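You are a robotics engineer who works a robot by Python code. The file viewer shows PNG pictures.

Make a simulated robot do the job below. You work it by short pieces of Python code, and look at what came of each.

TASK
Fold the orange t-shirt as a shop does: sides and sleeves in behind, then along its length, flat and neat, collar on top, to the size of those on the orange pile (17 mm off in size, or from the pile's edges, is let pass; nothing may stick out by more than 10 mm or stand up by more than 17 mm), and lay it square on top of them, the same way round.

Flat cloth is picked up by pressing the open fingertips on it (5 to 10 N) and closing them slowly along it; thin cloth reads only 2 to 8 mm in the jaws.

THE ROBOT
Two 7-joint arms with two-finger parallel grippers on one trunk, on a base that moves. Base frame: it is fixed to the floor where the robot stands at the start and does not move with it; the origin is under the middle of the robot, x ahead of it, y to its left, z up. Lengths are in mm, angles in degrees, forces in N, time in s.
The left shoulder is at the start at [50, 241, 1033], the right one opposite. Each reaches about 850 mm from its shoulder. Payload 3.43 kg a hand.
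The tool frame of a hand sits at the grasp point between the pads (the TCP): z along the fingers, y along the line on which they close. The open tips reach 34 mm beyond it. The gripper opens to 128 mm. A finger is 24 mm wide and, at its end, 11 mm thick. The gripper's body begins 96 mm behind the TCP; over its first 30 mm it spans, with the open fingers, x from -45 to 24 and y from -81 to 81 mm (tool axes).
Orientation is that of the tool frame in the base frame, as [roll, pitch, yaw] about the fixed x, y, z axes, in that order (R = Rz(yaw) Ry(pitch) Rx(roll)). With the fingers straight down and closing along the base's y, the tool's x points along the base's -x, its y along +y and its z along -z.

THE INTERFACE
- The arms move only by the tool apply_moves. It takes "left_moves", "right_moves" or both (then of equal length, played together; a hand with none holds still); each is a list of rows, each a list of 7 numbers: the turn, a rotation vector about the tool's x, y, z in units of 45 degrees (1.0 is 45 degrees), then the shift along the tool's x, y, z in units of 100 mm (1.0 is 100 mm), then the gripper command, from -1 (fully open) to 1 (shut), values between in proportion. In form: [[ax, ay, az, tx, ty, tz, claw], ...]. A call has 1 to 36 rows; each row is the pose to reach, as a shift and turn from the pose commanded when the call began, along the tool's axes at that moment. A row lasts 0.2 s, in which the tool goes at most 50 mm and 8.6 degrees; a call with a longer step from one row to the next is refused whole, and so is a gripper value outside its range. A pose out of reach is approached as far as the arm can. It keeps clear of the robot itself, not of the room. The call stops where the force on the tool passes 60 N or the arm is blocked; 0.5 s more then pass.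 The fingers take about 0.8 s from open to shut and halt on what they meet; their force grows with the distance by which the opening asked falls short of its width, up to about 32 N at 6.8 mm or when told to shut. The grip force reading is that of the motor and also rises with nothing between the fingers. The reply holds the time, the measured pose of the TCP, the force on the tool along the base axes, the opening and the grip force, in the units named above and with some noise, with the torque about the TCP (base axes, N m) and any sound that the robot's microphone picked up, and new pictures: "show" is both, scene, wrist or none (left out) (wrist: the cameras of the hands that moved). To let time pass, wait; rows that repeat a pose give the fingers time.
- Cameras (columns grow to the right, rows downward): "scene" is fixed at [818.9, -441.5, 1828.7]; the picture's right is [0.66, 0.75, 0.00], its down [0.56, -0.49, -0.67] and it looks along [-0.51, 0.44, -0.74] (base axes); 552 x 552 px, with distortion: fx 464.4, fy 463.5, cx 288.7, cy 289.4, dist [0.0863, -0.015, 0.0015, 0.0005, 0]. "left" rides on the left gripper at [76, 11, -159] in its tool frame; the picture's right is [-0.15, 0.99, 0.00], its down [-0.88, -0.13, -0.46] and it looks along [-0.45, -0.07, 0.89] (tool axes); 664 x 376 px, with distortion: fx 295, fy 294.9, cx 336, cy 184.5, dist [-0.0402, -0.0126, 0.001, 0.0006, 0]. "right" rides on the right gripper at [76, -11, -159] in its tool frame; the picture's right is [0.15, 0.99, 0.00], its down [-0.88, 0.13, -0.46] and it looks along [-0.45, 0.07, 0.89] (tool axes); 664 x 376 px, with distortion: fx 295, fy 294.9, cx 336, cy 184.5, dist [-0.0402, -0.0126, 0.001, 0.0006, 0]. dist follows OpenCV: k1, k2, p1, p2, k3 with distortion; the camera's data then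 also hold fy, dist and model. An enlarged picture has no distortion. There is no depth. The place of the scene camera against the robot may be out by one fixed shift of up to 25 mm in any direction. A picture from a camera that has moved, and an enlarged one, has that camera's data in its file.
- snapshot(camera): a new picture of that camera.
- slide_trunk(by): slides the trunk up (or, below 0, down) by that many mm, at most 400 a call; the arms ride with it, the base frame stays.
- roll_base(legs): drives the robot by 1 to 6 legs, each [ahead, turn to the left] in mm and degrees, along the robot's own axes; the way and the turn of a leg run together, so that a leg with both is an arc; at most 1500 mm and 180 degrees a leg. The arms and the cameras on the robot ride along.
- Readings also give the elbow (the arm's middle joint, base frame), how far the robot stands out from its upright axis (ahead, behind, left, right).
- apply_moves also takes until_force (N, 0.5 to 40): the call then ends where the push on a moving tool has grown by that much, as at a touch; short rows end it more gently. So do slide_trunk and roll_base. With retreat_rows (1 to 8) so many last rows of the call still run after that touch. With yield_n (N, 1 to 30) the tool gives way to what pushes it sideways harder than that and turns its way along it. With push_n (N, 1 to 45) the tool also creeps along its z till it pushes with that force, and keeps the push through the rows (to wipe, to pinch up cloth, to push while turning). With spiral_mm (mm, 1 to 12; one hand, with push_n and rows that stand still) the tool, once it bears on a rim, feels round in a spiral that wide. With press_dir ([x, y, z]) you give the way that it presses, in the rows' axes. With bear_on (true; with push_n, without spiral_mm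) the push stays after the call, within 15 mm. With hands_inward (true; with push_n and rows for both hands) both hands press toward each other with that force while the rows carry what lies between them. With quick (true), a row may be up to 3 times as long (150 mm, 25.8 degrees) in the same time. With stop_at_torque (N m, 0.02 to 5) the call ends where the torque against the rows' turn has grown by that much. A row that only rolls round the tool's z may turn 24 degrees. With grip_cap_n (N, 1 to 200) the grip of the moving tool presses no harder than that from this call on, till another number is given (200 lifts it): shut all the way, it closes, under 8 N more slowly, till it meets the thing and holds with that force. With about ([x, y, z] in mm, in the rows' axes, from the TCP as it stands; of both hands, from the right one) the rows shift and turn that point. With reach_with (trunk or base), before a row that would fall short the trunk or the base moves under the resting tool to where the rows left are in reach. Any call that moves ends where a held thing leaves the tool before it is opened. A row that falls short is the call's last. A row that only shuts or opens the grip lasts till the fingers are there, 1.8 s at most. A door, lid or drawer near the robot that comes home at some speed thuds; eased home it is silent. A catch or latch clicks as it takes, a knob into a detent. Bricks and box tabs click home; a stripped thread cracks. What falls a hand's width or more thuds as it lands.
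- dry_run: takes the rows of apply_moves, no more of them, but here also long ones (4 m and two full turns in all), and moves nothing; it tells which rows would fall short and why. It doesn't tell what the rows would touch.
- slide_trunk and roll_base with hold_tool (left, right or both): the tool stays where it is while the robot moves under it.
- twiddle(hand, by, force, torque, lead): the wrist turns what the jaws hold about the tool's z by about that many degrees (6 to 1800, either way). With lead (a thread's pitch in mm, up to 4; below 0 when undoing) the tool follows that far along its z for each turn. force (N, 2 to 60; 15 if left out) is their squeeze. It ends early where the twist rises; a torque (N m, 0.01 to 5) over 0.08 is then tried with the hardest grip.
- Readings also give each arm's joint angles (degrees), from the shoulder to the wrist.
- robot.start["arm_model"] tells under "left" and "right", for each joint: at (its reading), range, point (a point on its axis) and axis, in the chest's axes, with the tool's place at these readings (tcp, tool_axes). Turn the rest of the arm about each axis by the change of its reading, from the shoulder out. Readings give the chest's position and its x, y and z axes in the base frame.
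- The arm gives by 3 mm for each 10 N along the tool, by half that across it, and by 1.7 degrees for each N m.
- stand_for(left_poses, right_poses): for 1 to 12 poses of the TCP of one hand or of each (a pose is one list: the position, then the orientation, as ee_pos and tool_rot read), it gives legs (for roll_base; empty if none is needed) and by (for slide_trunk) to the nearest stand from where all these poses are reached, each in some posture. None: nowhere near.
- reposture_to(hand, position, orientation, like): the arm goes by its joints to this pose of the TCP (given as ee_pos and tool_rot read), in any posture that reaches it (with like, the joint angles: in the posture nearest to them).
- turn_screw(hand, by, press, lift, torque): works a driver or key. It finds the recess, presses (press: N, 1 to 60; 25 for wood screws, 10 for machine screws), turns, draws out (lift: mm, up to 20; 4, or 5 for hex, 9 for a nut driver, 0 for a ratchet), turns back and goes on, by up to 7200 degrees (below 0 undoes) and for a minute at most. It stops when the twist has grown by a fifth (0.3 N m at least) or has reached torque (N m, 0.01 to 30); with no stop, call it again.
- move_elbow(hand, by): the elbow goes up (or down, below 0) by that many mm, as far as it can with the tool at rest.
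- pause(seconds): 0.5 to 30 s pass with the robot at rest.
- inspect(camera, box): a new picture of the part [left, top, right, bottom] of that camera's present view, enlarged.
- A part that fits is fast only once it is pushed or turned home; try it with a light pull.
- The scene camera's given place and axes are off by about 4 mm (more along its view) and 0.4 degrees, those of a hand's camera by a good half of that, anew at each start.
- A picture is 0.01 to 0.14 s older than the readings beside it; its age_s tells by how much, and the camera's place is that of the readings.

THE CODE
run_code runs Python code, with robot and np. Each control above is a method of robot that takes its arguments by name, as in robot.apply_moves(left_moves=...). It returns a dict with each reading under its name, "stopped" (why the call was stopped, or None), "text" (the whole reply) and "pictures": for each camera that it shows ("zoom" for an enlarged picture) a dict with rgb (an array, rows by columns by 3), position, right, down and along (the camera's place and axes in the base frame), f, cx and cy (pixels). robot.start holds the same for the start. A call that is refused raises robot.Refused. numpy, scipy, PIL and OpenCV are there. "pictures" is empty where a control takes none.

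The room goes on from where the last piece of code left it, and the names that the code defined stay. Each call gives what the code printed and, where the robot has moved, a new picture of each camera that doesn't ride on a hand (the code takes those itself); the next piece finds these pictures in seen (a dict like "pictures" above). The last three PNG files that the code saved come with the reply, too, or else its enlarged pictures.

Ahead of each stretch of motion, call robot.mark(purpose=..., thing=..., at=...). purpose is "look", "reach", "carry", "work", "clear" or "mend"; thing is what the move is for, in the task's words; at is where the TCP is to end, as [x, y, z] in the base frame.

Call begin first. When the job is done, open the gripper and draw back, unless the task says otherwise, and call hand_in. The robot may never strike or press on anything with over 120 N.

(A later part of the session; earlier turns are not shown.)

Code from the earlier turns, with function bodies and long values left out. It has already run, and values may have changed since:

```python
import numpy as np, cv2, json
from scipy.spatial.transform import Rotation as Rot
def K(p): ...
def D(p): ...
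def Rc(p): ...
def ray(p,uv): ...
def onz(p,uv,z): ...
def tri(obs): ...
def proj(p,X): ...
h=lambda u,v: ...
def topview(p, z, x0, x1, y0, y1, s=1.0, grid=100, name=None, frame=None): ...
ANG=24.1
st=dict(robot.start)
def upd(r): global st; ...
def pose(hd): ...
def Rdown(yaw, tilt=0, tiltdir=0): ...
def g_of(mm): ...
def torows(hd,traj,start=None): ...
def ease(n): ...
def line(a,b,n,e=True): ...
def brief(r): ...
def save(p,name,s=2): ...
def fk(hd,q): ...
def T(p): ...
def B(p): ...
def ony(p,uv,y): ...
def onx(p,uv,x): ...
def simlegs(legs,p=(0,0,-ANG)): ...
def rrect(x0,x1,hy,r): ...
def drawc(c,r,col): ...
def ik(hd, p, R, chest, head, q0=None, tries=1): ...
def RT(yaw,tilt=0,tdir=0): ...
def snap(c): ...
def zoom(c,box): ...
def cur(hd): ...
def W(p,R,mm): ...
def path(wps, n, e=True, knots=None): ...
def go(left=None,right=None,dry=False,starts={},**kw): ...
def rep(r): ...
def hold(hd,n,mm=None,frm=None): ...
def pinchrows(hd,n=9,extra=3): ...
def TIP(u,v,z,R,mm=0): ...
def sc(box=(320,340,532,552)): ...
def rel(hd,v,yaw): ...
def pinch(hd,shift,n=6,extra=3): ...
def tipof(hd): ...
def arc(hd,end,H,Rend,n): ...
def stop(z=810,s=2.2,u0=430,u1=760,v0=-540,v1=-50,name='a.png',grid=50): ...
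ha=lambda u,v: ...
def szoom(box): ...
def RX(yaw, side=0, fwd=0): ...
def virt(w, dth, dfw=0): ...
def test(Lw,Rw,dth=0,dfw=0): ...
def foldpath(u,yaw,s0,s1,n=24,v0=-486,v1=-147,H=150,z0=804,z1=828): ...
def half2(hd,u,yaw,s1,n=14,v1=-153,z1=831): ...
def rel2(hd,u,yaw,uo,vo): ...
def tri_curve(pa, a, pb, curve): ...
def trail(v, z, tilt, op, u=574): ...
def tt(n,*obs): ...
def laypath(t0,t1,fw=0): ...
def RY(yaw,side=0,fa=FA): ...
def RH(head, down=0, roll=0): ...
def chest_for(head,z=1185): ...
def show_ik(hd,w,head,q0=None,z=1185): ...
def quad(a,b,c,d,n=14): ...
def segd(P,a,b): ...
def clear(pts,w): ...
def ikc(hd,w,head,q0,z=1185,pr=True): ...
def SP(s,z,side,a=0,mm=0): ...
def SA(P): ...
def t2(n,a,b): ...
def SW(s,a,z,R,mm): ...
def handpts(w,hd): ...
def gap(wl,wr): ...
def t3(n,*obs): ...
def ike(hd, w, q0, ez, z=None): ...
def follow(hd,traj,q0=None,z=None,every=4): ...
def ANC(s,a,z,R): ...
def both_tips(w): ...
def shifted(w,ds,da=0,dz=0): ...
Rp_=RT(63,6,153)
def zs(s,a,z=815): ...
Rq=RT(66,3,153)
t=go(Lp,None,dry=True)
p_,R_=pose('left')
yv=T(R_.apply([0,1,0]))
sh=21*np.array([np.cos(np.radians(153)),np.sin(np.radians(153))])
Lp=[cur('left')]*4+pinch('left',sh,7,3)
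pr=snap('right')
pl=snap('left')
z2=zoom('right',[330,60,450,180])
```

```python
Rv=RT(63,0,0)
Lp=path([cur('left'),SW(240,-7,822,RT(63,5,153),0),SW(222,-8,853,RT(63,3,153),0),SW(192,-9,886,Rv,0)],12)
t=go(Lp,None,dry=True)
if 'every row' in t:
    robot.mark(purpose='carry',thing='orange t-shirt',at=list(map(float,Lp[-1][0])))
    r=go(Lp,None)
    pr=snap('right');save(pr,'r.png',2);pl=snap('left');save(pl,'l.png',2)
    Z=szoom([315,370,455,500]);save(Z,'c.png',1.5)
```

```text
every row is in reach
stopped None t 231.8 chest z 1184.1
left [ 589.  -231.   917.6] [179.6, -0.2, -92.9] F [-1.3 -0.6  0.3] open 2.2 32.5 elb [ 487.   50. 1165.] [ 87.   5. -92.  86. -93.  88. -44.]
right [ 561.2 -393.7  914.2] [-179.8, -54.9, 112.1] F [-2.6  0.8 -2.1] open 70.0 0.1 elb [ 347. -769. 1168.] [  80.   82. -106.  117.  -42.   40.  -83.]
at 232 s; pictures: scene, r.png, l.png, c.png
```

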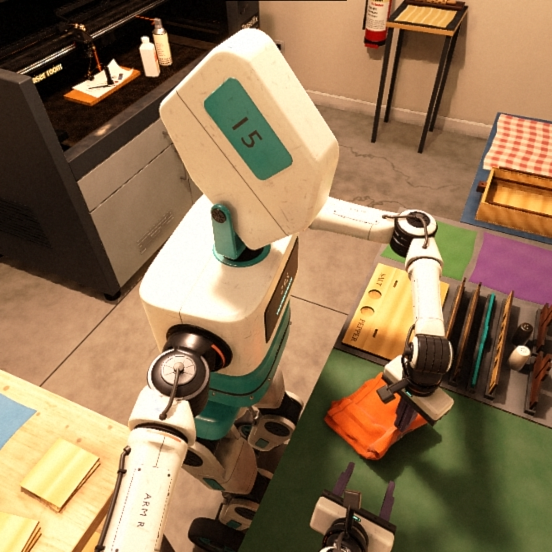

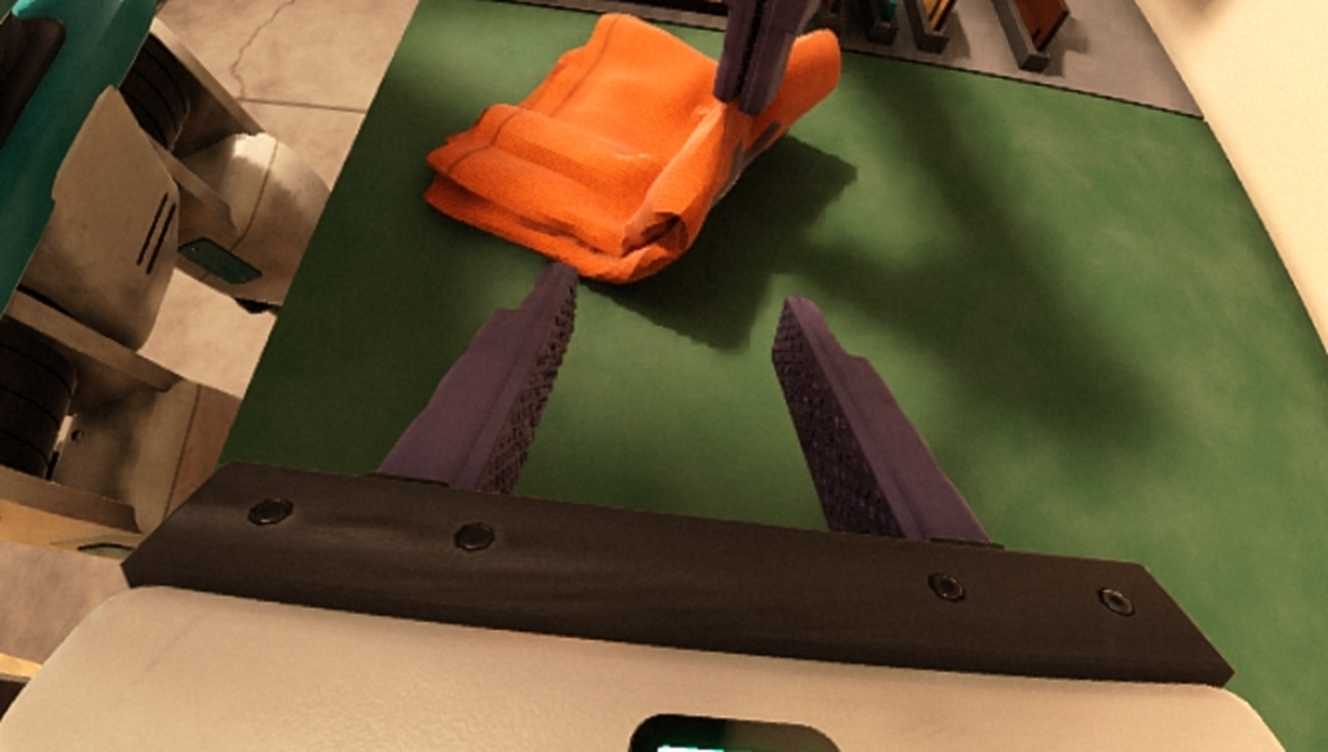

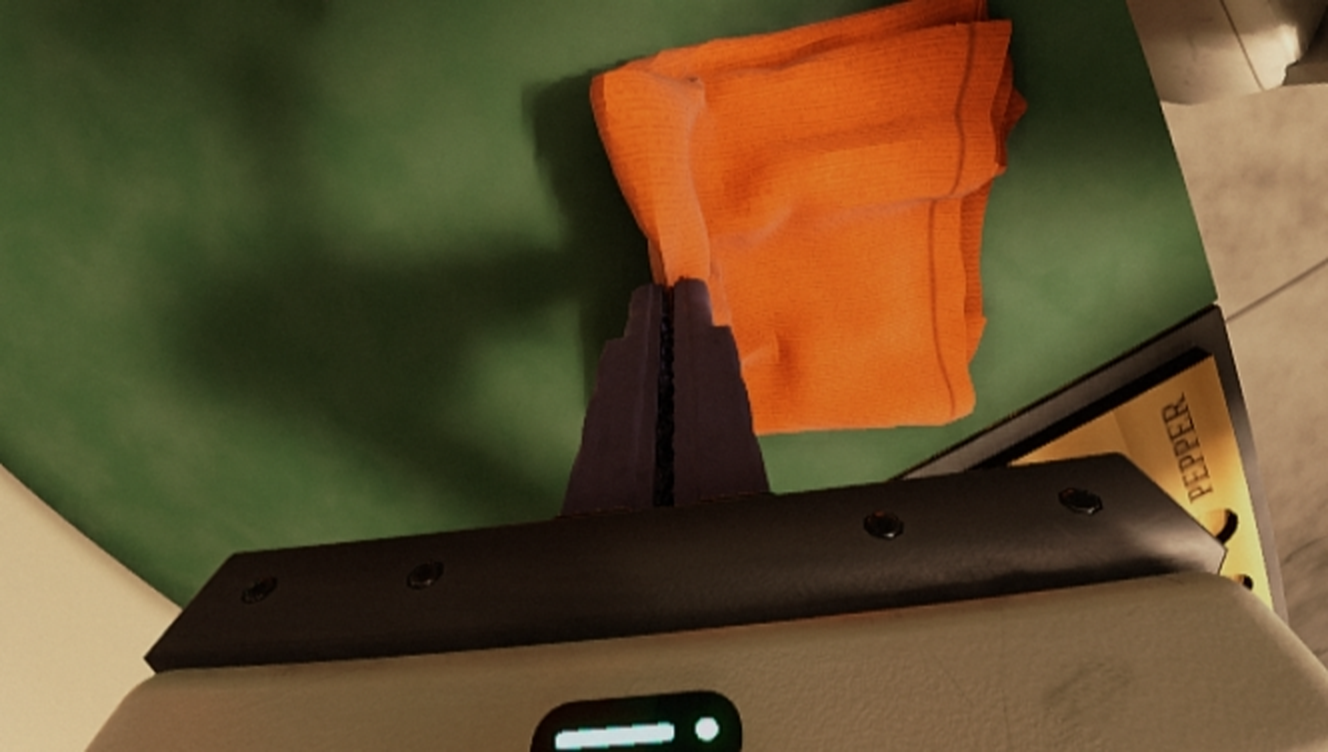

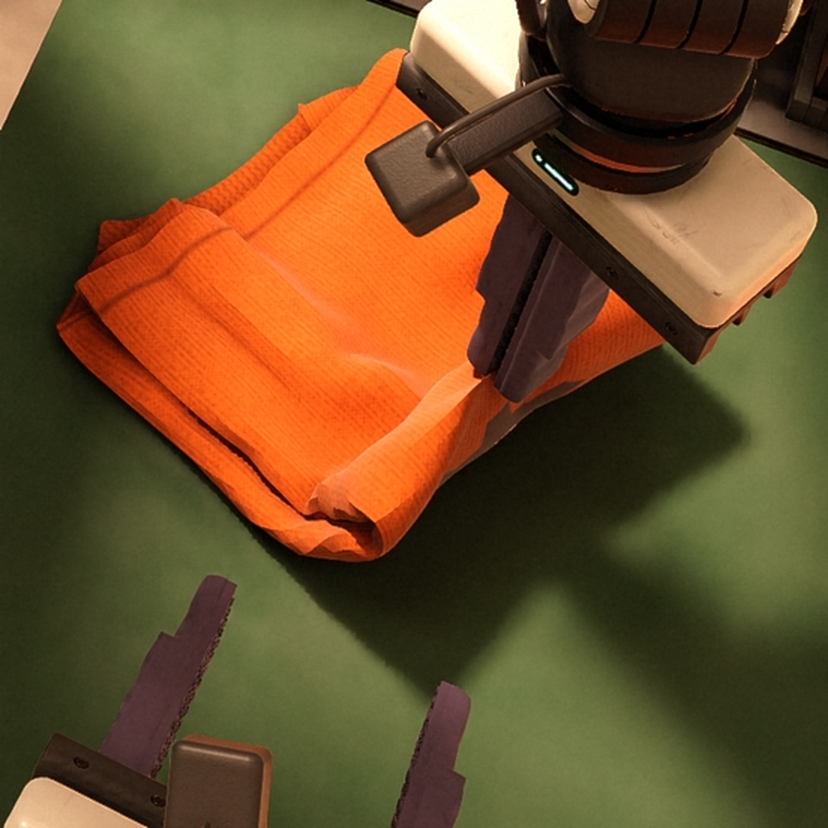

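```python
z1=zoom('left',[280,15,400,165]);save(z1,'a.png',1.5)
z2=zoom('right',[290,5,430,150]);save(z2,'b.png',1.5)
Z2=szoom([350,405,430,470]);save(Z2,'c.png',1.5)
print(SA(tipof('left')))
t3('near outer',(pr,(692,240),2),(pl,(592,82),2),(Z,(381,548),1.5))
t3('near top',(pr,(680,215),2),(pl,(606,74),2),(Z,(374,521),1.5))
t3('near inner',(pr,(625,232),2),(pl,(702,82),2),(Z,(312,498),1.5))
```

```text
[191.1  -9.2 883.6]
near outer [ 568.6 -306.7  866.5] s,a,z [211.5 -84.8 866.5] [2.7 2.  0.7]
near top [ 562.5 -304.9  879.7] s,a,z [205.3 -86.3 879.7] [1.7 2.  0.5]
near inner [ 539.  -285.5  840.2] s,a,z [175.3 -81.2 840.2] [2.1 2.5 1.6]
at 232 s; pictures: a.png, b.png, c.png
```

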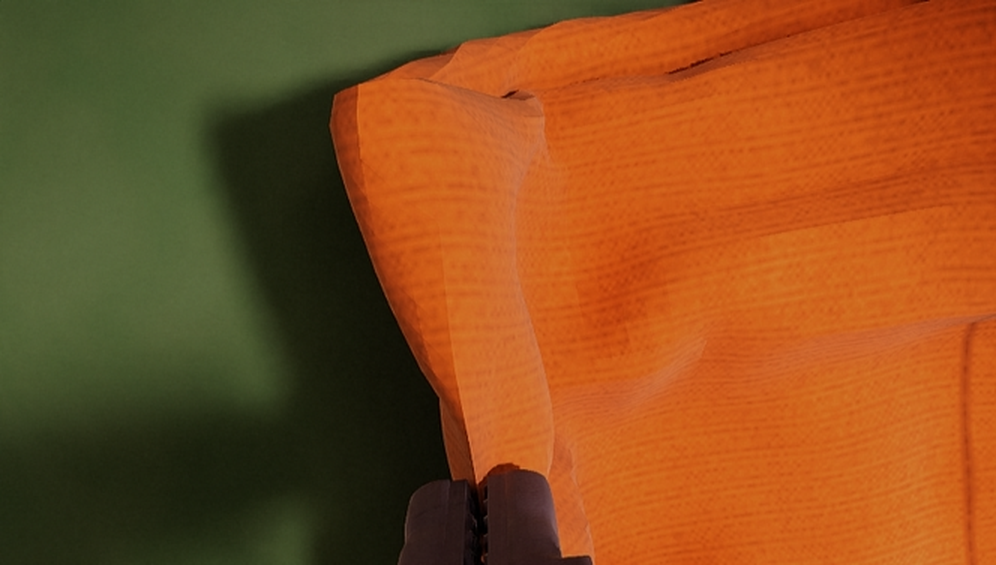

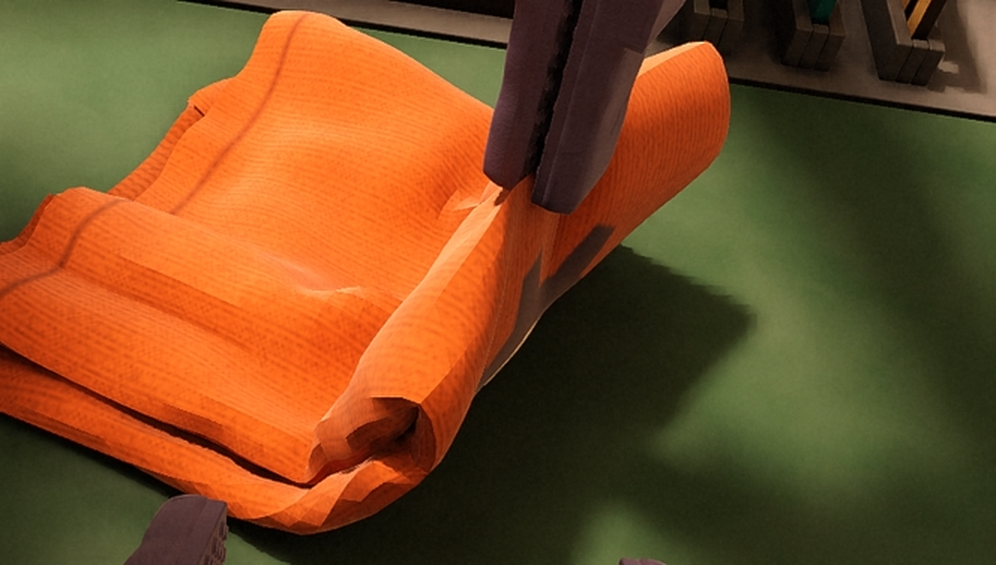

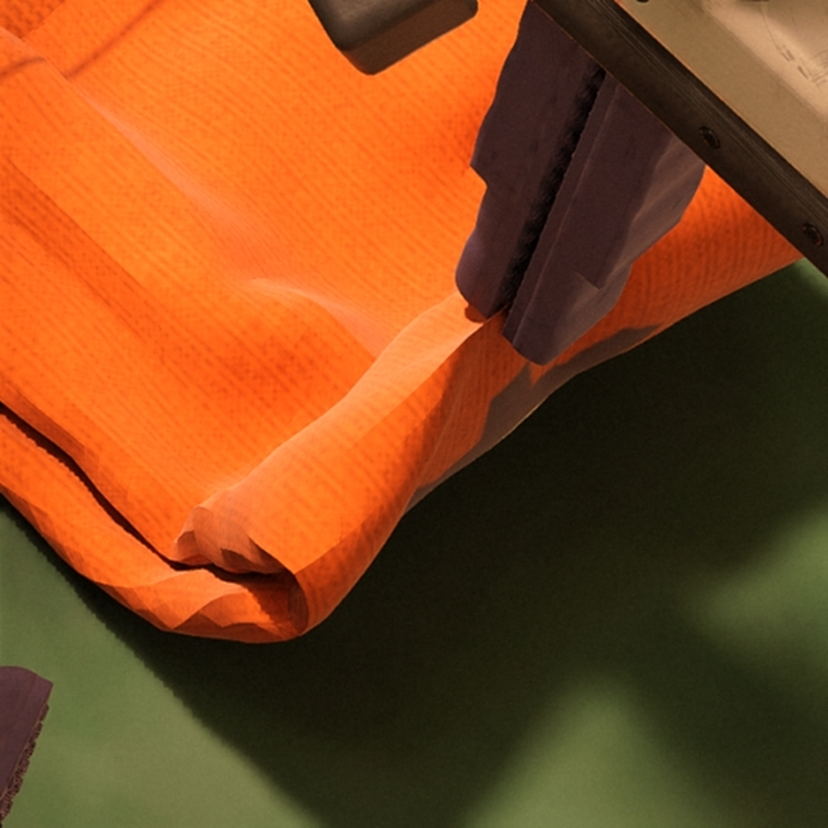

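```python
wl=SW(185,-9,898,Rv,0)
Rc=RH(64,1.5)
wc=SW(183.5,35,881,Rc,76)
Rp=path([cur('right'),SW(203,-95,892,RH(78,28),76),SW(190,-30,886,RH(69,16),76),wc],20)
Lp=line(cur('left'),wl,6)+[wl]*14
print([gap(a,b) for a,b in zip(Lp,Rp)])
follow('right',Rp,every=2)
print('trunk up');follow('right',Rp,ike('right',cur('right'),np.array(st['right_joint angles']),1215,z=1225),z=1225,every=4)
t=go(Lp,Rp,dry=True)
```

```text
[108, 103, 97, 90, 83, 76, 67, 58, 49, 41, 34, 27, 24, 26, 26, 26, 29, 33, 38, 41]
   1 [  79.   82. -107.  119.  -42.   35.  -83.] 0.0 elb [ 346. -769. 1166.] {'lid': 44, 'box': 105, 'wood': 272, 'table': 129}
   3 [  77.   82. -108.  122.  -41.   28.  -83.] 0.0 elb [ 347. -768. 1164.] {'lid': 39, 'box': 109, 'wood': 272, 'table': 123}
   5 [  74.   80. -108.  125.  -38.   19.  -85.] 0.0 elb [ 352. -766. 1158.] {'lid': 32, 'box': 111, 'wood': 272, 'table': 116}
   7 [  64.   78. -101.  125.  -29.   12.  -95.] 0.0 elb [ 360. -761. 1143.] {'lid': 21, 'box': 104, 'wood': 272, 'table': 106}
   9 [  46.   74.  -85.  125.  -20.    7. -106.] 0.0 elb [ 361. -754. 1111.] {'lid': -1, 'box': 99, 'wood': 265, 'table': 93}
   11 [  29.   68.  -70.  123.  -18.    4. -112.] 0.0 elb [ 354. -743. 1070.] {'lid': -34, 'box': 89, 'wood': 232, 'table': 81}
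   13 [  18.   60.  -59.  120.  -19.    5. -117.] 0.0 elb [ 342. -726. 1028.] {'lid': -53, 'box': 71, 'wood': 196, 'table': 68}
   15 [  11.   53.  -52.  116.  -20.    7. -121.] 0.0 elb [ 328. -705.  992.] {'lid': -30, 'box': 53, 'wood': 165, 'table': 56}
   17 [   7.   47.  -48.  113.  -21.    9. -124.] 0.0 elb [ 316. -684.  965.] {'lid': -9, 'box': 45, 'wood': 143, 'table': 47}
   19 [   5.   42.  -46.  110.  -21.   11. -127.] 0.0 elb [ 308. -666.  947.] {'lid': 3, 'box': 44, 'wood': 128, 'table': 39}
trunk up
   3 [  85.   76. -124.  117.  -24.   23. -102.] 0.0 elb [ 372. -758. 1206.] {'lid': 69, 'box': 109, 'wood': 311, 'table': 123}
   7 [  61.   74. -104.  120.   -6.   12. -121.] 0.0 elb [ 374. -752. 1168.] {'lid': 41, 'box': 104, 'wood': 310, 'table': 106}
   11 [  26.   64.  -71.  117.    5.    7. -140.] 0.0 elb [ 354. -733. 1090.] {'lid': -18, 'box': 94, 'wood': 245, 'table': 81}
   15 [  13.   51.  -58.  109.    5.   11. -148.] 0.0 elb [ 332. -696. 1024.] {'lid': -39, 'box': 72, 'wood': 186, 'table': 56}
   19 [   9.   42.  -53.  102.    4.   16. -153.] 0.0 elb [ 320. -662.  988.] {'lid': -17, 'box': 62, 'wood': 156, 'table': 39}
every row is in reach
at 232 s; pictures: scene
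```

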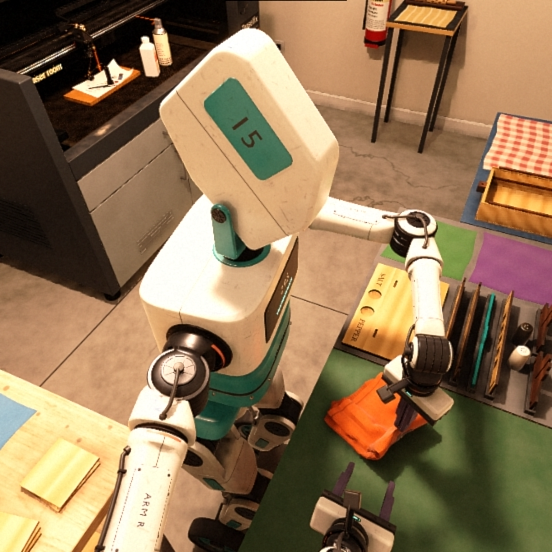

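```python
def fkw(hd,q,z=None,g=0):
    c=np.array(st['chest position'],float);hh=st['robot x, y, heading'][2]
    if z:c[2]=z
    Rz=Rot.from_euler('z',hh,degrees=True);a,b,pts=fk(hd,q)
    return (Rz.apply(a)+c,Rz*Rot.from_matrix(b),g),[Rz.apply(x)+c for x in pts]
def desc(w):
    zv=T(w[1].apply([0,0,1]));yv=T(w[1].apply([0,1,0]))
    return SA(T(w[0]+w[1].apply([0,0,34]))),'hdg %.0f pitch %.0f roll %.0f'%(np.degrees(np.arctan2(zv[1],zv[0])),-np.degrees(np.arcsin(zv[2])),np.degrees(np.arcsin(yv[2])))
q0=np.array(st['right_joint angles'],float)
for zc in (1184,1224):
    print('chest',zc)
    w1=SW(205,-112,892,RH(66,42),76);w2=SW(197,-85,892,RH(68,24),76);w3=SW(190,-25,886,RH(66,13),76)
    Rp=path([cur('right'),w1,w2,w3,wc],26)
    qq=q0 if zc<1200 else ike('right',cur('right'),q0,1205,z=zc)
    follow('right',Rp,qq,z=zc,every=2)
```

```text
chest 1184
   1 [  81.   83. -107.  121.  -48.   35.  -75.] 0.0 elb [ 341. -771. 1169.] {'lid': 47, 'box': 110, 'wood': 272, 'table': 135}
   3 [  82.   84. -109.  126.  -58.   29.  -63.] 0.0 elb [ 336. -772. 1170.] {'lid': 47, 'box': 123, 'wood': 272, 'table': 137}
   5 [  83.   84. -111.  131.  -76.   24.  -42.] 0.0 elb [ 335. -772. 1171.] {'lid': 47, 'box': 138, 'wood': 272, 'table': 140}
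   7 [  83.   83. -111.  137. -103.   23.  -11.] 0.0 elb [ 341. -771. 1170.] {'lid': 48, 'box': 156, 'wood': 272, 'table': 144}
   9 [  79.   82. -110.  138. -119.   20.    5.] 0.0 elb [ 344. -770. 1166.] {'lid': 42, 'box': 160, 'wood': 272, 'table': 139}
   11 [  74.   82. -112.  135. -123.    7.    3.] 0.0 elb [ 344. -769. 1159.] {'lid': 26, 'box': 136, 'wood': 272, 'table': 120}
   13 [  59.   79. -102.  131. -122.   -3.   -3.] 0.0 elb [ 350. -765. 1141.] {'lid': 7, 'box': 108, 'wood': 272, 'table': 102}
   15 [  43.   74.  -87.  127. -109.   -6.  -18.] 0.0 elb [ 355. -756. 1109.] {'lid': -10, 'box': 98, 'wood': 259, 'table': 89}
   17 [  37.   68.  -83.  124. -104.   -9.  -25.] 0.0 elb [ 366. -742. 1079.] {'lid': -25, 'box': 88, 'wood': 247, 'table': 76}
   19 [  36.   63.  -83.  120. -106.  -13.  -26.] 0.0 elb [ 376. -728. 1058.] {'lid': -46, 'box': 77, 'wood': 241, 'table': 64}
   21 [  36.   59.  -84.  116. -108.  -17.  -25.] 0.0 elb [ 385. -713. 1040.] {'lid': -59, 'box': 68, 'wood': 239, 'table': 54}
   23 [  35.   55.  -84.  113. -110.  -20.  -24.] 0.0 elb [ 392. -700. 1026.] {'lid': -52, 'box': 62, 'wood': 238, 'table': 46}
   25 [  35.   52.  -85.  110. -111.  -23.  -24.] 0.0 elb [ 397. -688. 1016.] {'lid': -47, 'box': 57, 'wood': 237, 'table': 39}
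chest 1224
   1 [  85.   79. -119.  117.  -40.   29.  -87.] 0.0 elb [ 361. -763. 1207.] {'lid': 74, 'box': 110, 'wood': 310, 'table': 135}
   3 [  88.   80. -123.  122.  -49.   23.  -75.] 0.0 elb [ 358. -765. 1210.] {'lid': 73, 'box': 123, 'wood': 310, 'table': 137}
   5 [  95.   79. -132.  127.  -70.   15.  -51.] 0.0 elb [ 362. -764. 1217.] {'lid': 76, 'box': 138, 'wood': 310, 'table': 140}
   7 [  88.   78. -125.  133. -114.   15.   -4.] 0.0 elb [ 363. -763. 1209.] {'lid': 73, 'box': 156, 'wood': 310, 'table': 144}
   9 [  77.   78. -116.  134. -135.   14.   17.] 0.0 elb [ 362. -762. 1197.] {'lid': 63, 'box': 160, 'wood': 310, 'table': 139}
   11 [  59.   78. -102.  130. -147.    4.   22.] 0.0 elb [ 354. -763. 1177.] {'lid': 37, 'box': 136, 'wood': 309, 'table': 120}
   13 [  37.   75.  -84.  125. -146.   -5.   15.] 0.0 elb [ 346. -759. 1147.] {'lid': 10, 'box': 108, 'wood': 281, 'table': 102}
   15 [  26.   70.  -73.  121. -143.   -6.   10.] 0.0 elb [ 344. -748. 1113.] {'lid': -10, 'box': 99, 'wood': 254, 'table': 89}
   17 [  21.   63.  -69.  117. -143.   -8.    6.] 0.0 elb [ 345. -732. 1080.] {'lid': -31, 'box': 90, 'wood': 232, 'table': 76}
   19 [  19.   57.  -67.  113. -143.  -11.    4.] 0.0 elb [ 346. -716. 1055.] {'lid': -48, 'box': 81, 'wood': 216, 'table': 64}
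   21 [  18.   53.  -66.  109. -144.  -14.    3.] 0.0 elb [ 348. -699. 1035.] {'lid': -53, 'box': 73, 'wood': 206, 'table': 54}
   23 [  18.   49.  -66.  105. -144.  -17.    2.] 0.0 elb [ 350. -684. 1019.] {'lid': -58, 'box': 67, 'wood': 199, 'table': 46}
   25 [  18.   46.  -67.  102. -145.  -19.    1.] 0.0 elb [ 353. -672. 1009.] {'lid': -55, 'box': 64, 'wood': 195, 'table': 39}
at 232 s; pictures: none, as the robot has not moved
```

```python
zc=1224
qs=ike('right',cur('right'),q0,1205,z=zc)
for (a_,z_,hd_,dn) in ((-100,895,66,8),(-70,900,66,8),(-100,890,74,4)):
    w2=SW(196+(-a_-9)*0.07,a_,z_,RH(hd_,dn),76)
    for ez in (1190,):
        q2=ike('right',w2,np.array([80,55,-130,120,-90,-30,-30.]),ez,z=zc)
        print('pre',a_,z_,hd_,dn,np.round(q2))
        for t_ in np.linspace(0,1,6):
            w,pts=fkw('right',qs+(q2-qs)*t_,zc,g_of(76));print('     ',desc(w),T(pts[3]).round(),clear(pts,w),gap(wl,w))
        follow('right',line(w2,wc,10),q2,z=zc,every=3)
```

```text
pre -100 895 66 8 [  78.   65. -145.  115. -112.  -47.  -16.]
      (array([ 235.4, -139.4,  894.6]), 'hdg 90 pitch 37 roll -0') [ 366. -761. 1205.] {'lid': 76, 'box': 101, 'wood': 310, 'table': 133} 117
      (array([ 270. , -141.9,  837.3]), 'hdg 74 pitch 44 roll 6') [ 377. -756. 1200.] {'lid': 65, 'box': 70, 'wood': 310, 'table': 89} 128
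      (array([ 294. , -135.6,  814.3]), 'hdg 60 pitch 44 roll 6') [ 388. -750. 1195.] {'lid': 56, 'box': 56, 'wood': 310, 'table': 57} 135
      (array([ 294. , -119.5,  821. ]), 'hdg 54 pitch 37 roll 12') [ 398. -744. 1190.] {'lid': 46, 'box': 57, 'wood': 310, 'table': 42} 131
      (array([ 262.6, -102.7,  850.3]), 'hdg 58 pitch 24 roll 6') [ 407. -738. 1184.] {'lid': 37, 'box': 51, 'wood': 301, 'table': 46} 91
      (array([ 202.6, -100.1,  895.5]), 'hdg 66 pitch 6 roll -0') [ 416. -731. 1179.] {'lid': 27, 'box': 45, 'wood': 273, 'table': 70} 82
   2 [  73.   58. -140.  113. -105.  -48.  -21.] 0.0 elb [ 440. -709. 1160.] {'lid': 47, 'box': 60, 'wood': 281, 'table': 61}
   5 [  69.   50. -134.  108.  -97.  -49.  -25.] 0.0 elb [ 466. -675. 1134.] {'lid': 70, 'box': 78, 'wood': 294, 'table': 51}
   8 [  65.   42. -130.  103.  -93.  -50.  -27.] 0.0 elb [ 482. -643. 1113.] {'lid': 79, 'box': 92, 'wood': 308, 'table': 41}
   9 [  65.   41. -129.  102.  -92.  -51.  -27.] 0.0 elb [ 485. -636. 1108.] {'lid': 81, 'box': 94, 'wood': 307, 'table': 39}
pre -70 900 66 8 [  80.   60. -145.  115. -104.  -46.  -20.]
      (array([ 235.4, -139.4,  894.6]), 'hdg 90 pitch 37 roll -0') [ 366. -761. 1205.] {'lid': 76, 'box': 101, 'wood': 310, 'table': 133} 117
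      (array([ 264.5, -133.5,  841.5]), 'hdg 74 pitch 44 roll 0') [ 382. -753. 1200.] {'lid': 69, 'box': 77, 'wood': 310, 'table': 92} 121
      (array([ 284.2, -119.9,  819.8]), 'hdg 67 pitch 44 roll 6') [ 398. -744. 1195.] {'lid': 64, 'box': 69, 'wood': 310, 'table': 62} 121
      (array([283.1, -98.2, 826.3]), 'hdg 60 pitch 30 roll 12') [ 413. -735. 1190.] {'lid': 60, 'box': 71, 'wood': 310, 'table': 48} 109
      (array([254.4, -77.1, 855.3]), 'hdg 58 pitch 24 roll 6') [ 427. -724. 1184.] {'lid': 56, 'box': 66, 'wood': 310, 'table': 52} 67
      (array([200.5, -70.1, 900.5]), 'hdg 66 pitch 6 roll -0') [ 441. -713. 1178.] {'lid': 53, 'box': 64, 'wood': 287, 'table': 75} 52
   2 [  76.   54. -141.  112.  -99.  -48.  -23.] 0.0 elb [ 459. -693. 1161.] {'lid': 68, 'box': 74, 'wood': 291, 'table': 65}
   5 [  71.   47. -136.  108.  -94.  -51.  -26.] 0.0 elb [ 478. -663. 1137.] {'lid': 83, 'box': 86, 'wood': 299, 'table': 53}
   8 [  67.   41. -133.  103.  -91.  -52.  -27.] 0.0 elb [ 490. -636. 1118.] {'lid': 89, 'box': 95, 'wood': 309, 'table': 42}
   9 [  67.   40. -132.  102.  -90.  -53.  -27.] 0.0 elb [ 492. -630. 1114.] {'lid': 91, 'box': 96, 'wood': 308, 'table': 39}
pre -100 890 74 4 [  77.   60. -145.  105. -124.  -54.   -3.]
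      (array([ 235.4, -139.4,  894.6]), 'hdg 90 pitch 37 roll -0') [ 366. -761. 1205.] {'lid': 76, 'box': 101, 'wood': 310, 'table': 133} 117
      (array([ 290. , -142.1,  829.6]), 'hdg 74 pitch 44 roll 6') [ 382. -754. 1199.] {'lid': 67, 'box': 61, 'wood': 310, 'table': 82} 132
      (array([ 328.6, -132.9,  807.8]), 'hdg 56 pitch 44 roll 12') [ 396. -745. 1193.] {'lid': 60, 'box': 42, 'wood': 310, 'table': 46} 145
      (array([ 330.5, -111. ,  819.5]), 'hdg 54 pitch 30 roll 12') [ 410. -736. 1186.] {'lid': 54, 'box': 37, 'wood': 310, 'table': 30} 144
      (array([285.7, -92.2, 850.8]), 'hdg 58 pitch 17 roll 12') [ 423. -726. 1179.] {'lid': 49, 'box': 24, 'wood': 310, 'table': 34} 92
      (array([ 202.6, -100.2,  890.9]), 'hdg 73 pitch 6 roll -0') [ 435. -716. 1172.] {'lid': 45, 'box': 10, 'wood': 303, 'table': 56} 82
   2 [  73.   56. -140.  105. -116.  -52.   -9.] 0.0 elb [ 449. -700. 1155.] {'lid': 57, 'box': 35, 'wood': 304, 'table': 51}
   5 [  67.   49. -133.  104. -105.  -50.  -18.] 0.0 elb [ 466. -674. 1130.] {'lid': 67, 'box': 67, 'wood': 306, 'table': 45}
   8 [  64.   43. -127.  102.  -95.  -49.  -26.] 0.0 elb [ 477. -647. 1108.] {'lid': 70, 'box': 89, 'wood': 307, 'table': 40}
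   9 [  63.   42. -126.  102.  -94.  -49.  -27.] 0.0 elb [ 479. -641. 1104.] {'lid': 72, 'box': 92, 'wood': 306, 'table': 39}
at 232 s; pictures: none, as the robot has not moved
```

```python
import copy
def vstate(head,z):
    s=dict(st);x,y,_=st['robot x, y, heading'];s['robot x, y, heading']=[x,y,head+ANG];s['chest position']=[x,y,z];return s
real=st
for head in (7.7,15,19):
    st=vstate(head,1224)
    try:
        qs=ike('right',cur('right'),q0,1235)
        print('HEAD',head,np.round(qs))
        w1=SW(232,-85,905,RH(68,36),76);w2=SW(222,-55,912,RH(66,18),76);w3=SW(196,-30,908,RH(65,6),76)
        Rp=path([cur('right'),w1,w2,w3,wc],24)
        follow('right',Rp,qs,every=3)
    finally: st=real
    print(test([wl],None,head-7.7) if head==7.7 else robot.dry_run(left_moves=torows('left',[virt((wl[0]-np.array([0,0,40]),wl[1],1),head-7.7)]))['text'])
print([gap(wl,b) for b in Rp])
```

```text
HEAD 7.7 [ 106.   74. -144.  112.  -20.   32. -106.]
   2 [ 107.   73. -145.  116.  -21.   24. -102.] 0.0 elb [ 385. -749. 1238.] {'lid': 99, 'box': 115, 'wood': 309, 'table': 138}
   5 [ 107.   72. -145.  122.  -24.   12.  -93.] 0.0 elb [ 390. -747. 1239.] {'lid': 101, 'box': 134, 'wood': 309, 'table': 143}
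   8 [ 105.   69. -145.  127.  -44.   -2.  -68.] 0.0 elb [ 403. -739. 1239.] {'lid': 103, 'box': 151, 'wood': 309, 'table': 143}
   11 [ 37.  74. -77. 123. -36.   4. -89.] 0.0 elb [ 349. -754. 1145.] {'lid': 23, 'box': 120, 'wood': 282, 'table': 121}
   14 [   3.   63.  -44.  119.  -29.   11. -109.] 0.0 elb [ 305. -736. 1072.] {'lid': -39, 'box': 92, 'wood': 198, 'table': 98}
   17 [  -5.   51.  -36.  114.  -28.   17. -118.] 0.0 elb [ 274. -703. 1018.] {'lid': 0, 'box': 73, 'wood': 137, 'table': 75}
   20 [  -3.   43.  -38.  108.  -30.   18. -121.] 0.0 elb [ 278. -671.  988.] {'lid': 19, 'box': 69, 'wood': 121, 'table': 57}
   23 [   0.   36.  -40.  102.  -32.   19. -123.] 0.0 elb [ 284. -640.  966.] {'lid': 27, 'box': 72, 'wood': 114, 'table': 39}
every row is in reach
HEAD 15 [ -33.   95.   -7.  117.  -25.   32. -105.]
   2 [ -33.   96.   -7.  121.  -24.   24. -102.] 0.0 elb [ 387. -749. 1240.] {'lid': 100, 'box': 115, 'wood': 320, 'table': 138}
   5 [-39.  98.  -2. 126. -22.  12. -98.] 0.0 elb [ 395. -745. 1245.] {'lid': 105, 'box': 134, 'wood': 320, 'table': 143}
   8 [-55.  99.  12. 131. -21.  -2. -96.] 0.0 elb [ 404. -741. 1237.] {'lid': 102, 'box': 151, 'wood': 320, 'table': 143}
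   11 [-64. 125.   0. 127. -85. -44. -24.] 0.3 elb [ 503. -660. 1284.] {'lid': 136, 'box': 120, 'wood': 320, 'table': 121}
   14 [-64. 123.   0. 128. -91. -49. -22.] 37.4 elb [ 496. -670. 1280.] {'lid': 127, 'box': 118, 'wood': 320, 'table': 98}
   17 [-64. 124.   0. 129. -91. -53. -22.] 75.2 elb [ 501. -664. 1283.] {'lid': 131, 'box': 124, 'wood': 320, 'table': 75}
   20 [-64. 141.   0. 129. -78. -62. -20.] 103.2 elb [ 542. -589. 1312.] {'lid': 174, 'box': 148, 'wood': 320, 'table': 57}
   23 [-64. 145.   3. 128. -74. -61. -20.] 125.2 elb [ 549. -569. 1318.] {'lid': 200, 'box': 161, 'wood': 320, 'table': 40}
every row is in reach
HEAD 19 [  45.   96.  -86.  119.  -27.   33. -105.]
   2 [  45.   96.  -85.  123.  -29.   25. -100.] 0.0 elb [ 381. -748. 1236.] {'lid': 97, 'box': 115, 'wood': 327, 'table': 138}
   5 [ 41.  96. -82. 128. -36.  14. -87.] 0.0 elb [ 384. -747. 1235.] {'lid': 98, 'box': 134, 'wood': 327, 'table': 143}
   8 [  44.   94.  -87.  133. -114.    3.   -7.] 0.1 elb [ 391. -745. 1225.] {'lid': 93, 'box': 151, 'wood': 327, 'table': 143}
   11 [  43.   89.  -93.  129. -108.  -14.  -17.] 0.0 elb [ 404. -739. 1206.] {'lid': 73, 'box': 120, 'wood': 327, 'table': 121}
   14 [  38.   82.  -96.  124. -109.  -29.  -21.] 0.0 elb [ 422. -728. 1175.] {'lid': 57, 'box': 95, 'wood': 316, 'table': 98}
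   17 [  34.   74.  -97.  119. -109.  -39.  -25.] 0.0 elb [ 438. -710. 1137.] {'lid': 48, 'box': 85, 'wood': 297, 'table': 75}
   20 [  34.   66.  -96.  114. -107.  -40.  -28.] 0.0 elb [ 452. -687. 1104.] {'lid': 37, 'box': 83, 'wood': 300, 'table': 57}
   23 [  33.   60.  -95.  108. -105.  -41.  -29.] 0.0 elb [ 462. -664. 1078.] {'lid': 39, 'box': 81, 'wood': 308, 'table': 39}
every row is in reach
[114, 110, 106, 102, 95, 86, 78, 69, 61, 55, 49, 43, 37, 31, 25, 21, 18, 17, 19, 24, 25, 28, 34, 41]
at 232 s; pictures: scene
```

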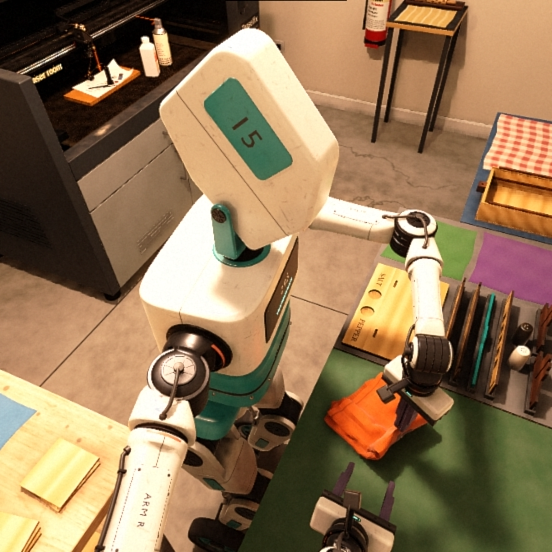

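```python
st=vstate(7.7,1224)
try:
    qs=ike('right',cur('right'),q0,1212);print(np.round(qs))
    for hx in (60,64,68):
        w1=SW(268,-85,893,RH(hx,47),60);w2=SW(262,-55,915,RH(hx,28),66);w3=SW(215,-45,910,RH(66,12),76);w4=SW(192,-15,893,RH(65,6),76)
        Rp=path([cur('right'),w1,w2,w3,w4,wc],27)
        print('hx',hx,min(gap(wl,b) for b in Rp))
        follow('right',Rp,qs,every=2)
finally: st=real
```

```text
[  89.   77. -124.  112.  -32.   35.  -96.]
hx 60 18
   1 [  92.   77. -126.  114.  -35.   30.  -90.] 0.0 elb [ 371. -756. 1215.] {'lid': 85, 'box': 107, 'wood': 309, 'table': 135}
   3 [  96.   76. -130.  116.  -42.   24.  -79.] 0.0 elb [ 377. -753. 1221.] {'lid': 93, 'box': 117, 'wood': 309, 'table': 139}
   5 [ 106.   72. -141.  119.  -51.   15.  -63.] 0.0 elb [ 393. -745. 1239.] {'lid': 110, 'box': 129, 'wood': 309, 'table': 144}
   7 [ 110.   67. -145.  123.  -90.   10.  -16.] 0.0 elb [ 410. -734. 1254.] {'lid': 128, 'box': 145, 'wood': 309, 'table': 151}
   9 [  97.   69. -128.  126. -123.   21.   21.] 0.0 elb [ 410. -736. 1228.] {'lid': 119, 'box': 163, 'wood': 309, 'table': 157}
   11 [  86.   72. -120.  126. -137.   13.   28.] 0.0 elb [ 396. -743. 1206.] {'lid': 94, 'box': 157, 'wood': 309, 'table': 148}
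   13 [  62.   74.  -98.  124. -154.    6.   38.] 0.0 elb [ 375. -749. 1172.] {'lid': 58, 'box': 145, 'wood': 309, 'table': 138}
   15 [  39.   73.  -78.  121. -158.   -1.   35.] 0.0 elb [ 357. -750. 1141.] {'lid': 24, 'box': 119, 'wood': 284, 'table': 122}
   17 [  24.   69.  -66.  119. -157.   -9.   26.] 0.0 elb [ 341. -745. 1111.] {'lid': -8, 'box': 96, 'wood': 251, 'table': 102}
   19 [  16.   64.  -62.  115. -156.  -14.   20.] 0.0 elb [ 332. -734. 1081.] {'lid': -36, 'box': 82, 'wood': 223, 'table': 83}
   21 [  12.   57.  -60.  111. -157.  -16.   16.] 0.0 elb [ 327. -713. 1047.] {'lid': -42, 'box': 73, 'wood': 196, 'table': 64}
   23 [  12.   51.  -60.  107. -158.  -17.   14.] 0.0 elb [ 330. -694. 1024.] {'lid': -38, 'box': 68, 'wood': 184, 'table': 51}
   25 [  13.   47.  -60.  103. -158.  -17.   13.] 0.0 elb [ 334. -675. 1006.] {'lid': -38, 'box': 64, 'wood': 178, 'table': 43}
   26 [  14.   45.  -60.  102. -158.  -18.   13.] 0.0 elb [ 336. -667. 1000.] {'lid': -37, 'box': 63, 'wood': 177, 'table': 39}
hx 64 18
   1 [  92.   77. -126.  114.  -35.   30.  -90.] 0.0 elb [ 372. -755. 1215.] {'lid': 86, 'box': 108, 'wood': 309, 'table': 136}
   3 [  96.   75. -130.  116.  -41.   25.  -79.] 0.0 elb [ 380. -752. 1221.] {'lid': 95, 'box': 117, 'wood': 309, 'table': 140}
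   5 [ 105.   71. -139.  118.  -50.   17.  -64.] 0.0 elb [ 396. -743. 1238.] {'lid': 113, 'box': 130, 'wood': 309, 'table': 145}
   7 [ 111.   66. -145.  121.  -77.   11.  -29.] 0.0 elb [ 415. -730. 1257.] {'lid': 134, 'box': 146, 'wood': 309, 'table': 152}
   9 [ 102.   68. -133.  124. -111.   16.    7.] 0.0 elb [ 414. -733. 1237.] {'lid': 126, 'box': 159, 'wood': 309, 'table': 155}
   11 [  94.   70. -129.  123. -118.    7.    9.] 0.0 elb [ 404. -739. 1220.] {'lid': 105, 'box': 152, 'wood': 309, 'table': 147}
   13 [  80.   72. -117.  121. -121.   -2.    7.] 0.0 elb [ 393. -744. 1194.] {'lid': 78, 'box': 136, 'wood': 309, 'table': 136}
   15 [  69.   72. -111.  119. -118.  -10.   -2.] 0.0 elb [ 388. -744. 1175.] {'lid': 55, 'box': 113, 'wood': 309, 'table': 120}
   17 [  61.   69. -110.  118. -115.  -20.   -9.] 0.0 elb [ 390. -738. 1156.] {'lid': 36, 'box': 93, 'wood': 308, 'table': 101}
   19 [  55.   65. -109.  115. -113.  -27.  -16.] 0.0 elb [ 398. -727. 1134.] {'lid': 24, 'box': 85, 'wood': 301, 'table': 82}
   21 [  50.   59. -107.  111. -110.  -32.  -20.] 0.0 elb [ 410. -708. 1107.] {'lid': 10, 'box': 81, 'wood': 293, 'table': 63}
   23 [  48.   54. -106.  107. -108.  -34.  -22.] 0.0 elb [ 420. -690. 1088.] {'lid': 3, 'box': 80, 'wood': 290, 'table': 51}
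   25 [  47.   50. -104.  103. -107.  -35.  -23.] 0.0 elb [ 428. -673. 1074.] {'lid': 5, 'box': 80, 'wood': 287, 'table': 43}
   26 [  47.   48. -104.  102. -107.  -36.  -23.] 0.0 elb [ 431. -666. 1068.] {'lid': 7, 'box': 81, 'wood': 286, 'table': 39}
hx 68 18
   1 [  92.   76. -126.  113.  -35.   31.  -90.] 0.0 elb [ 374. -754. 1215.] {'lid': 87, 'box': 108, 'wood': 309, 'table': 136}
   3 [  96.   74. -129.  115.  -41.   26.  -80.] 0.0 elb [ 384. -750. 1222.] {'lid': 98, 'box': 118, 'wood': 309, 'table': 140}
   5 [ 104.   70. -137.  117.  -49.   19.  -66.] 0.0 elb [ 400. -741. 1238.] {'lid': 117, 'box': 132, 'wood': 309, 'table': 146}
   7 [ 111.   64. -145.  120.  -67.   12.  -39.] 0.0 elb [ 421. -725. 1261.] {'lid': 142, 'box': 148, 'wood': 309, 'table': 153}
   9 [ 109.   64. -144.  121.  -87.    9.  -17.] 0.0 elb [ 426. -722. 1258.] {'lid': 142, 'box': 155, 'wood': 309, 'table': 153}
   11 [  90.   70. -123.  120.  -69.    8.  -43.] 0.0 elb [ 402. -740. 1212.] {'lid': 100, 'box': 147, 'wood': 309, 'table': 146}
   13 [ 57.  73. -91. 118. -45.  10. -74.] 0.0 elb [ 376. -748. 1165.] {'lid': 55, 'box': 128, 'wood': 308, 'table': 134}
   15 [ 29.  71. -65. 118. -32.  10. -95.] 0.0 elb [ 348. -747. 1124.] {'lid': 10, 'box': 107, 'wood': 265, 'table': 118}
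   17 [   7.   64.  -46.  117.  -27.   12. -109.] 0.0 elb [ 312. -738. 1078.] {'lid': -37, 'box': 90, 'wood': 208, 'table': 99}
   19 [  -1.   56.  -40.  115.  -26.   14. -116.] 0.0 elb [ 291. -719. 1042.] {'lid': -23, 'box': 78, 'wood': 166, 'table': 80}
   21 [  -2.   49.  -39.  111.  -28.   16. -120.] 0.0 elb [ 281. -693. 1009.] {'lid': 1, 'box': 69, 'wood': 137, 'table': 62}
   23 [  -1.   43.  -40.  107.  -29.   17. -122.] 0.0 elb [ 282. -671.  988.] {'lid': 16, 'box': 67, 'wood': 125, 'table': 51}
   25 [  -0.   38.  -41.  103.  -29.   18. -124.] 0.0 elb [ 285. -650.  973.] {'lid': 21, 'box': 69, 'wood': 119, 'table': 43}
   26 [   1.   37.  -41.  102.  -30.   19. -124.] 0.0 elb [ 286. -642.  967.] {'lid': 24, 'box': 71, 'wood': 117, 'table': 39}
at 232 s; pictures: none, as the robot has not moved
```

```python
robot.mark(purpose='reach',thing='orange t-shirt',at=list(map(float,wc[0])))
r=upd(robot.slide_trunk(by=38,hold_tool='both'));rep(r)
w1=SW(268,-85,896,RH(65,45),60)
Rp=line(cur('right'),w1,8);Lp=line(cur('left'),wl,8)
follow('right',Rp,every=2);print(min(gap(a,b) for a,b in zip(Lp,Rp)))
t=go(Lp,Rp,dry=True)
if 'every row' in t:
    r=go(Lp,Rp)
    pr=snap('right');save(pr,'r.png',2);pl=snap('left');save(pl,'l.png',2)
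```

```text
stopped None t 233.1 chest z 1222.4
left [ 589.1 -231.   916.5] [179.5, -0.2, -92.9] F [0.8 1.  1.3] open 2.2 31.7 elb [ 485.   48. 1184.] [ 83.   4. -94.  85. -96.  85. -44.]
right [ 561.  -393.6  913.7] [-179.8, -54.9, 112.1] F [-1.6  1.5 -2.2] open 70.0 0.0 elb [ 362. -762. 1198.] [  77.   79. -110.  113.  -38.   36.  -91.]
   1 [  80.   78. -112.  115.  -44.   30.  -81.] 0.0 elb [ 364. -762. 1200.] {'lid': 75, 'box': 111, 'wood': 308, 'table': 137}
   3 [  86.   76. -117.  119.  -59.   23.  -60.] 0.0 elb [ 374. -758. 1207.] {'lid': 86, 'box': 127, 'wood': 308, 'table': 144}
   5 [  93.   73. -123.  122.  -85.   19.  -27.] 0.0 elb [ 391. -750. 1216.] {'lid': 102, 'box': 144, 'wood': 308, 'table': 151}
   7 [  91.   71. -120.  124. -105.   21.   -2.] 0.0 elb [ 401. -744. 1215.] {'lid': 108, 'box': 157, 'wood': 308, 'table': 157}
51
every row is in reach
stopped None t 235.1 chest z 1222.3
left [ 584.2 -227.7  932.7] [-179.8, -0.1, -92.8] F [1.3 0.3 1.1] open 2.2 32.0 elb [ 485.   56. 1192.] [ 85.   6. -94.  88. -95.  86. -42.]
right [ 607.  -357.3  920.4] [-179.9, -45.3, 89.1] F [-3.3  0.  -2.8] open 61.0 0.1 elb [ 402. -744. 1219.] [  94.   71. -123.  124. -105.   20.   -2.]
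at 235 s; pictures: scene, r.png, l.png
```

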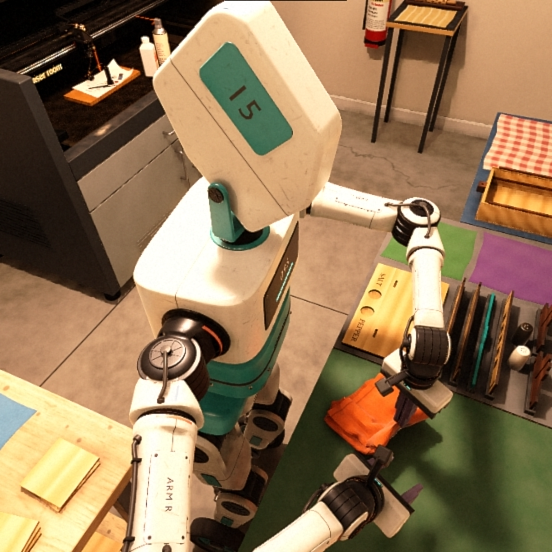

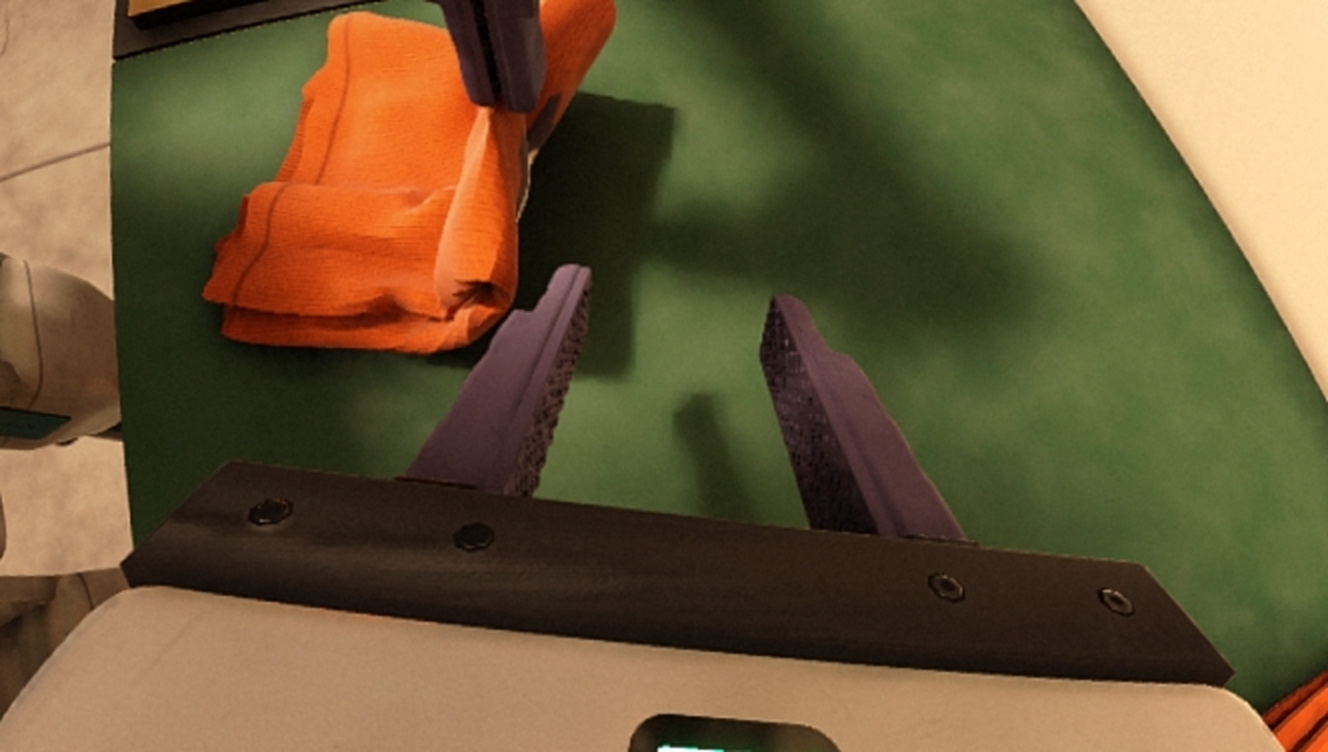

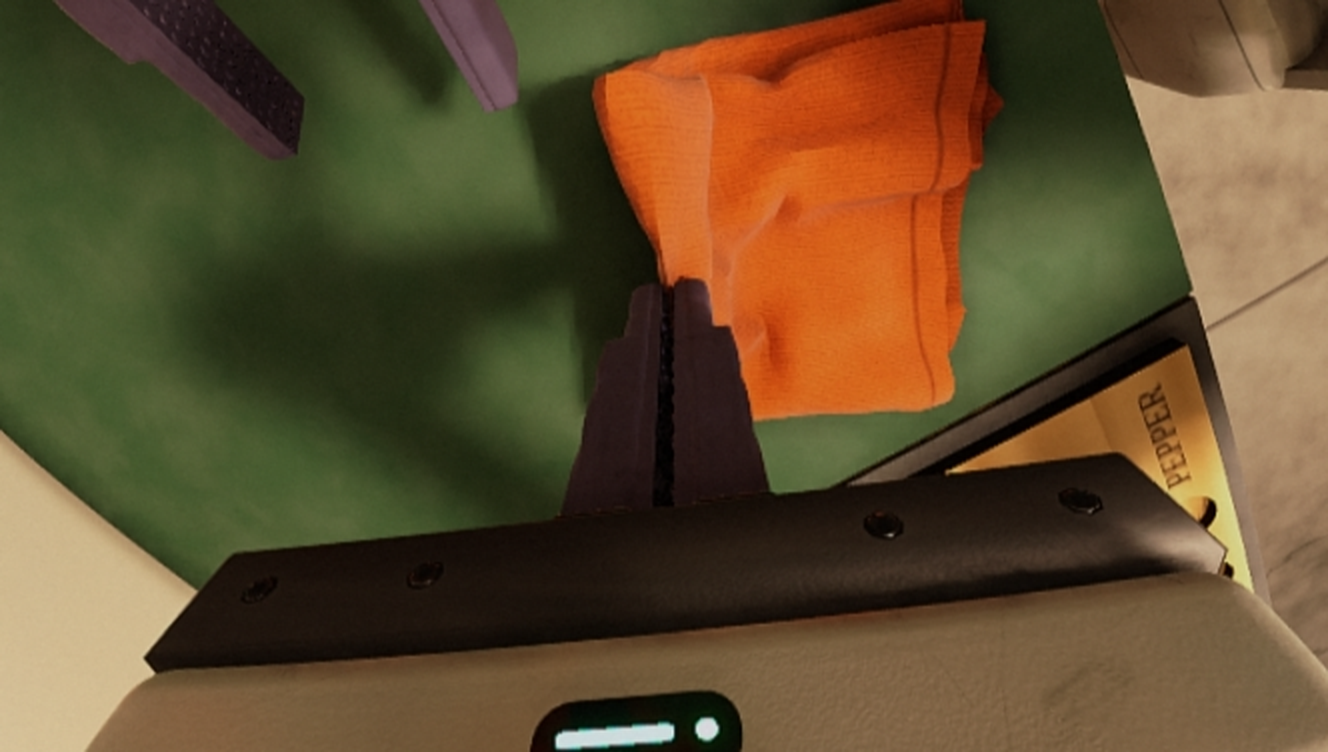

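```python
t3('near top',(pr,(492,281),2),(pl,(608,73),2))
t3('near outer',(pr,(510,303),2),(pl,(594,88),2))
t3('near inner',(pr,(440,290),2),(pl,(708,80),2))
q0=np.array(st['right_joint angles'],float)
off=cur('right')[0]-fkw('right',q0)[0][0];print('model offset',T(off))
for w3 in (SW(196,-38,928,RH(66,8),61),SW(198,-45,935,RH(66,5),61)):
  for ez in (1195,1180):
    q3=ike('right',w3,np.array([80,55,-130,120,-95,-35,-20.]),ez);print(np.round(q3))
    for t_ in np.linspace(0,1,7)[1:]:
        w,pts=fkw('right',q0+(q3-q0)*t_,None,g_of(61));print('     ',desc(w),T(pts[3]).round(),clear(pts,w),gap(cur('left'),w))
    follow('right',path([w3,SW(190,-10,895,RH(65,5),76),wc],9),q3,every=3)
```

```text
Traceback (most recent call last):
  File "code126", line 2, in <module>
    t3('near top',(pr,(492,281),2),(pl,(608,73),2))
    ~~^^^^^^^^^^^^^^^^^^^^^^^^^^^^^^^^^^^^^^^^^^^^^
  File "code97", line 5, in t3
    X,e=tri([(p,np.array(a)/s) for p,a,s in obs]);print(n,T(X),'s,a,z',SA(T(X)),np.round(e,1))
        ~~~^^^^^^^^^^^^^^^^^^^^^^^^^^^^^^^^^^^^^^
  File "code2", line 13, in tri
    rs=[ray(p,uv) for p,uv in obs]
        ~~~^^^^^^
  File "code2", line 8, in ray
    d=Rc(p)@np.array([n[0],n[1],1.]); return np.array(p['position'],float),d/np.linalg.norm(d)
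      ~~^^^
TypeError: 'scipy.spatial.transform._rotation.Rotation' object is not callable
at 235 s; pictures: none, as the robot has not moved
```

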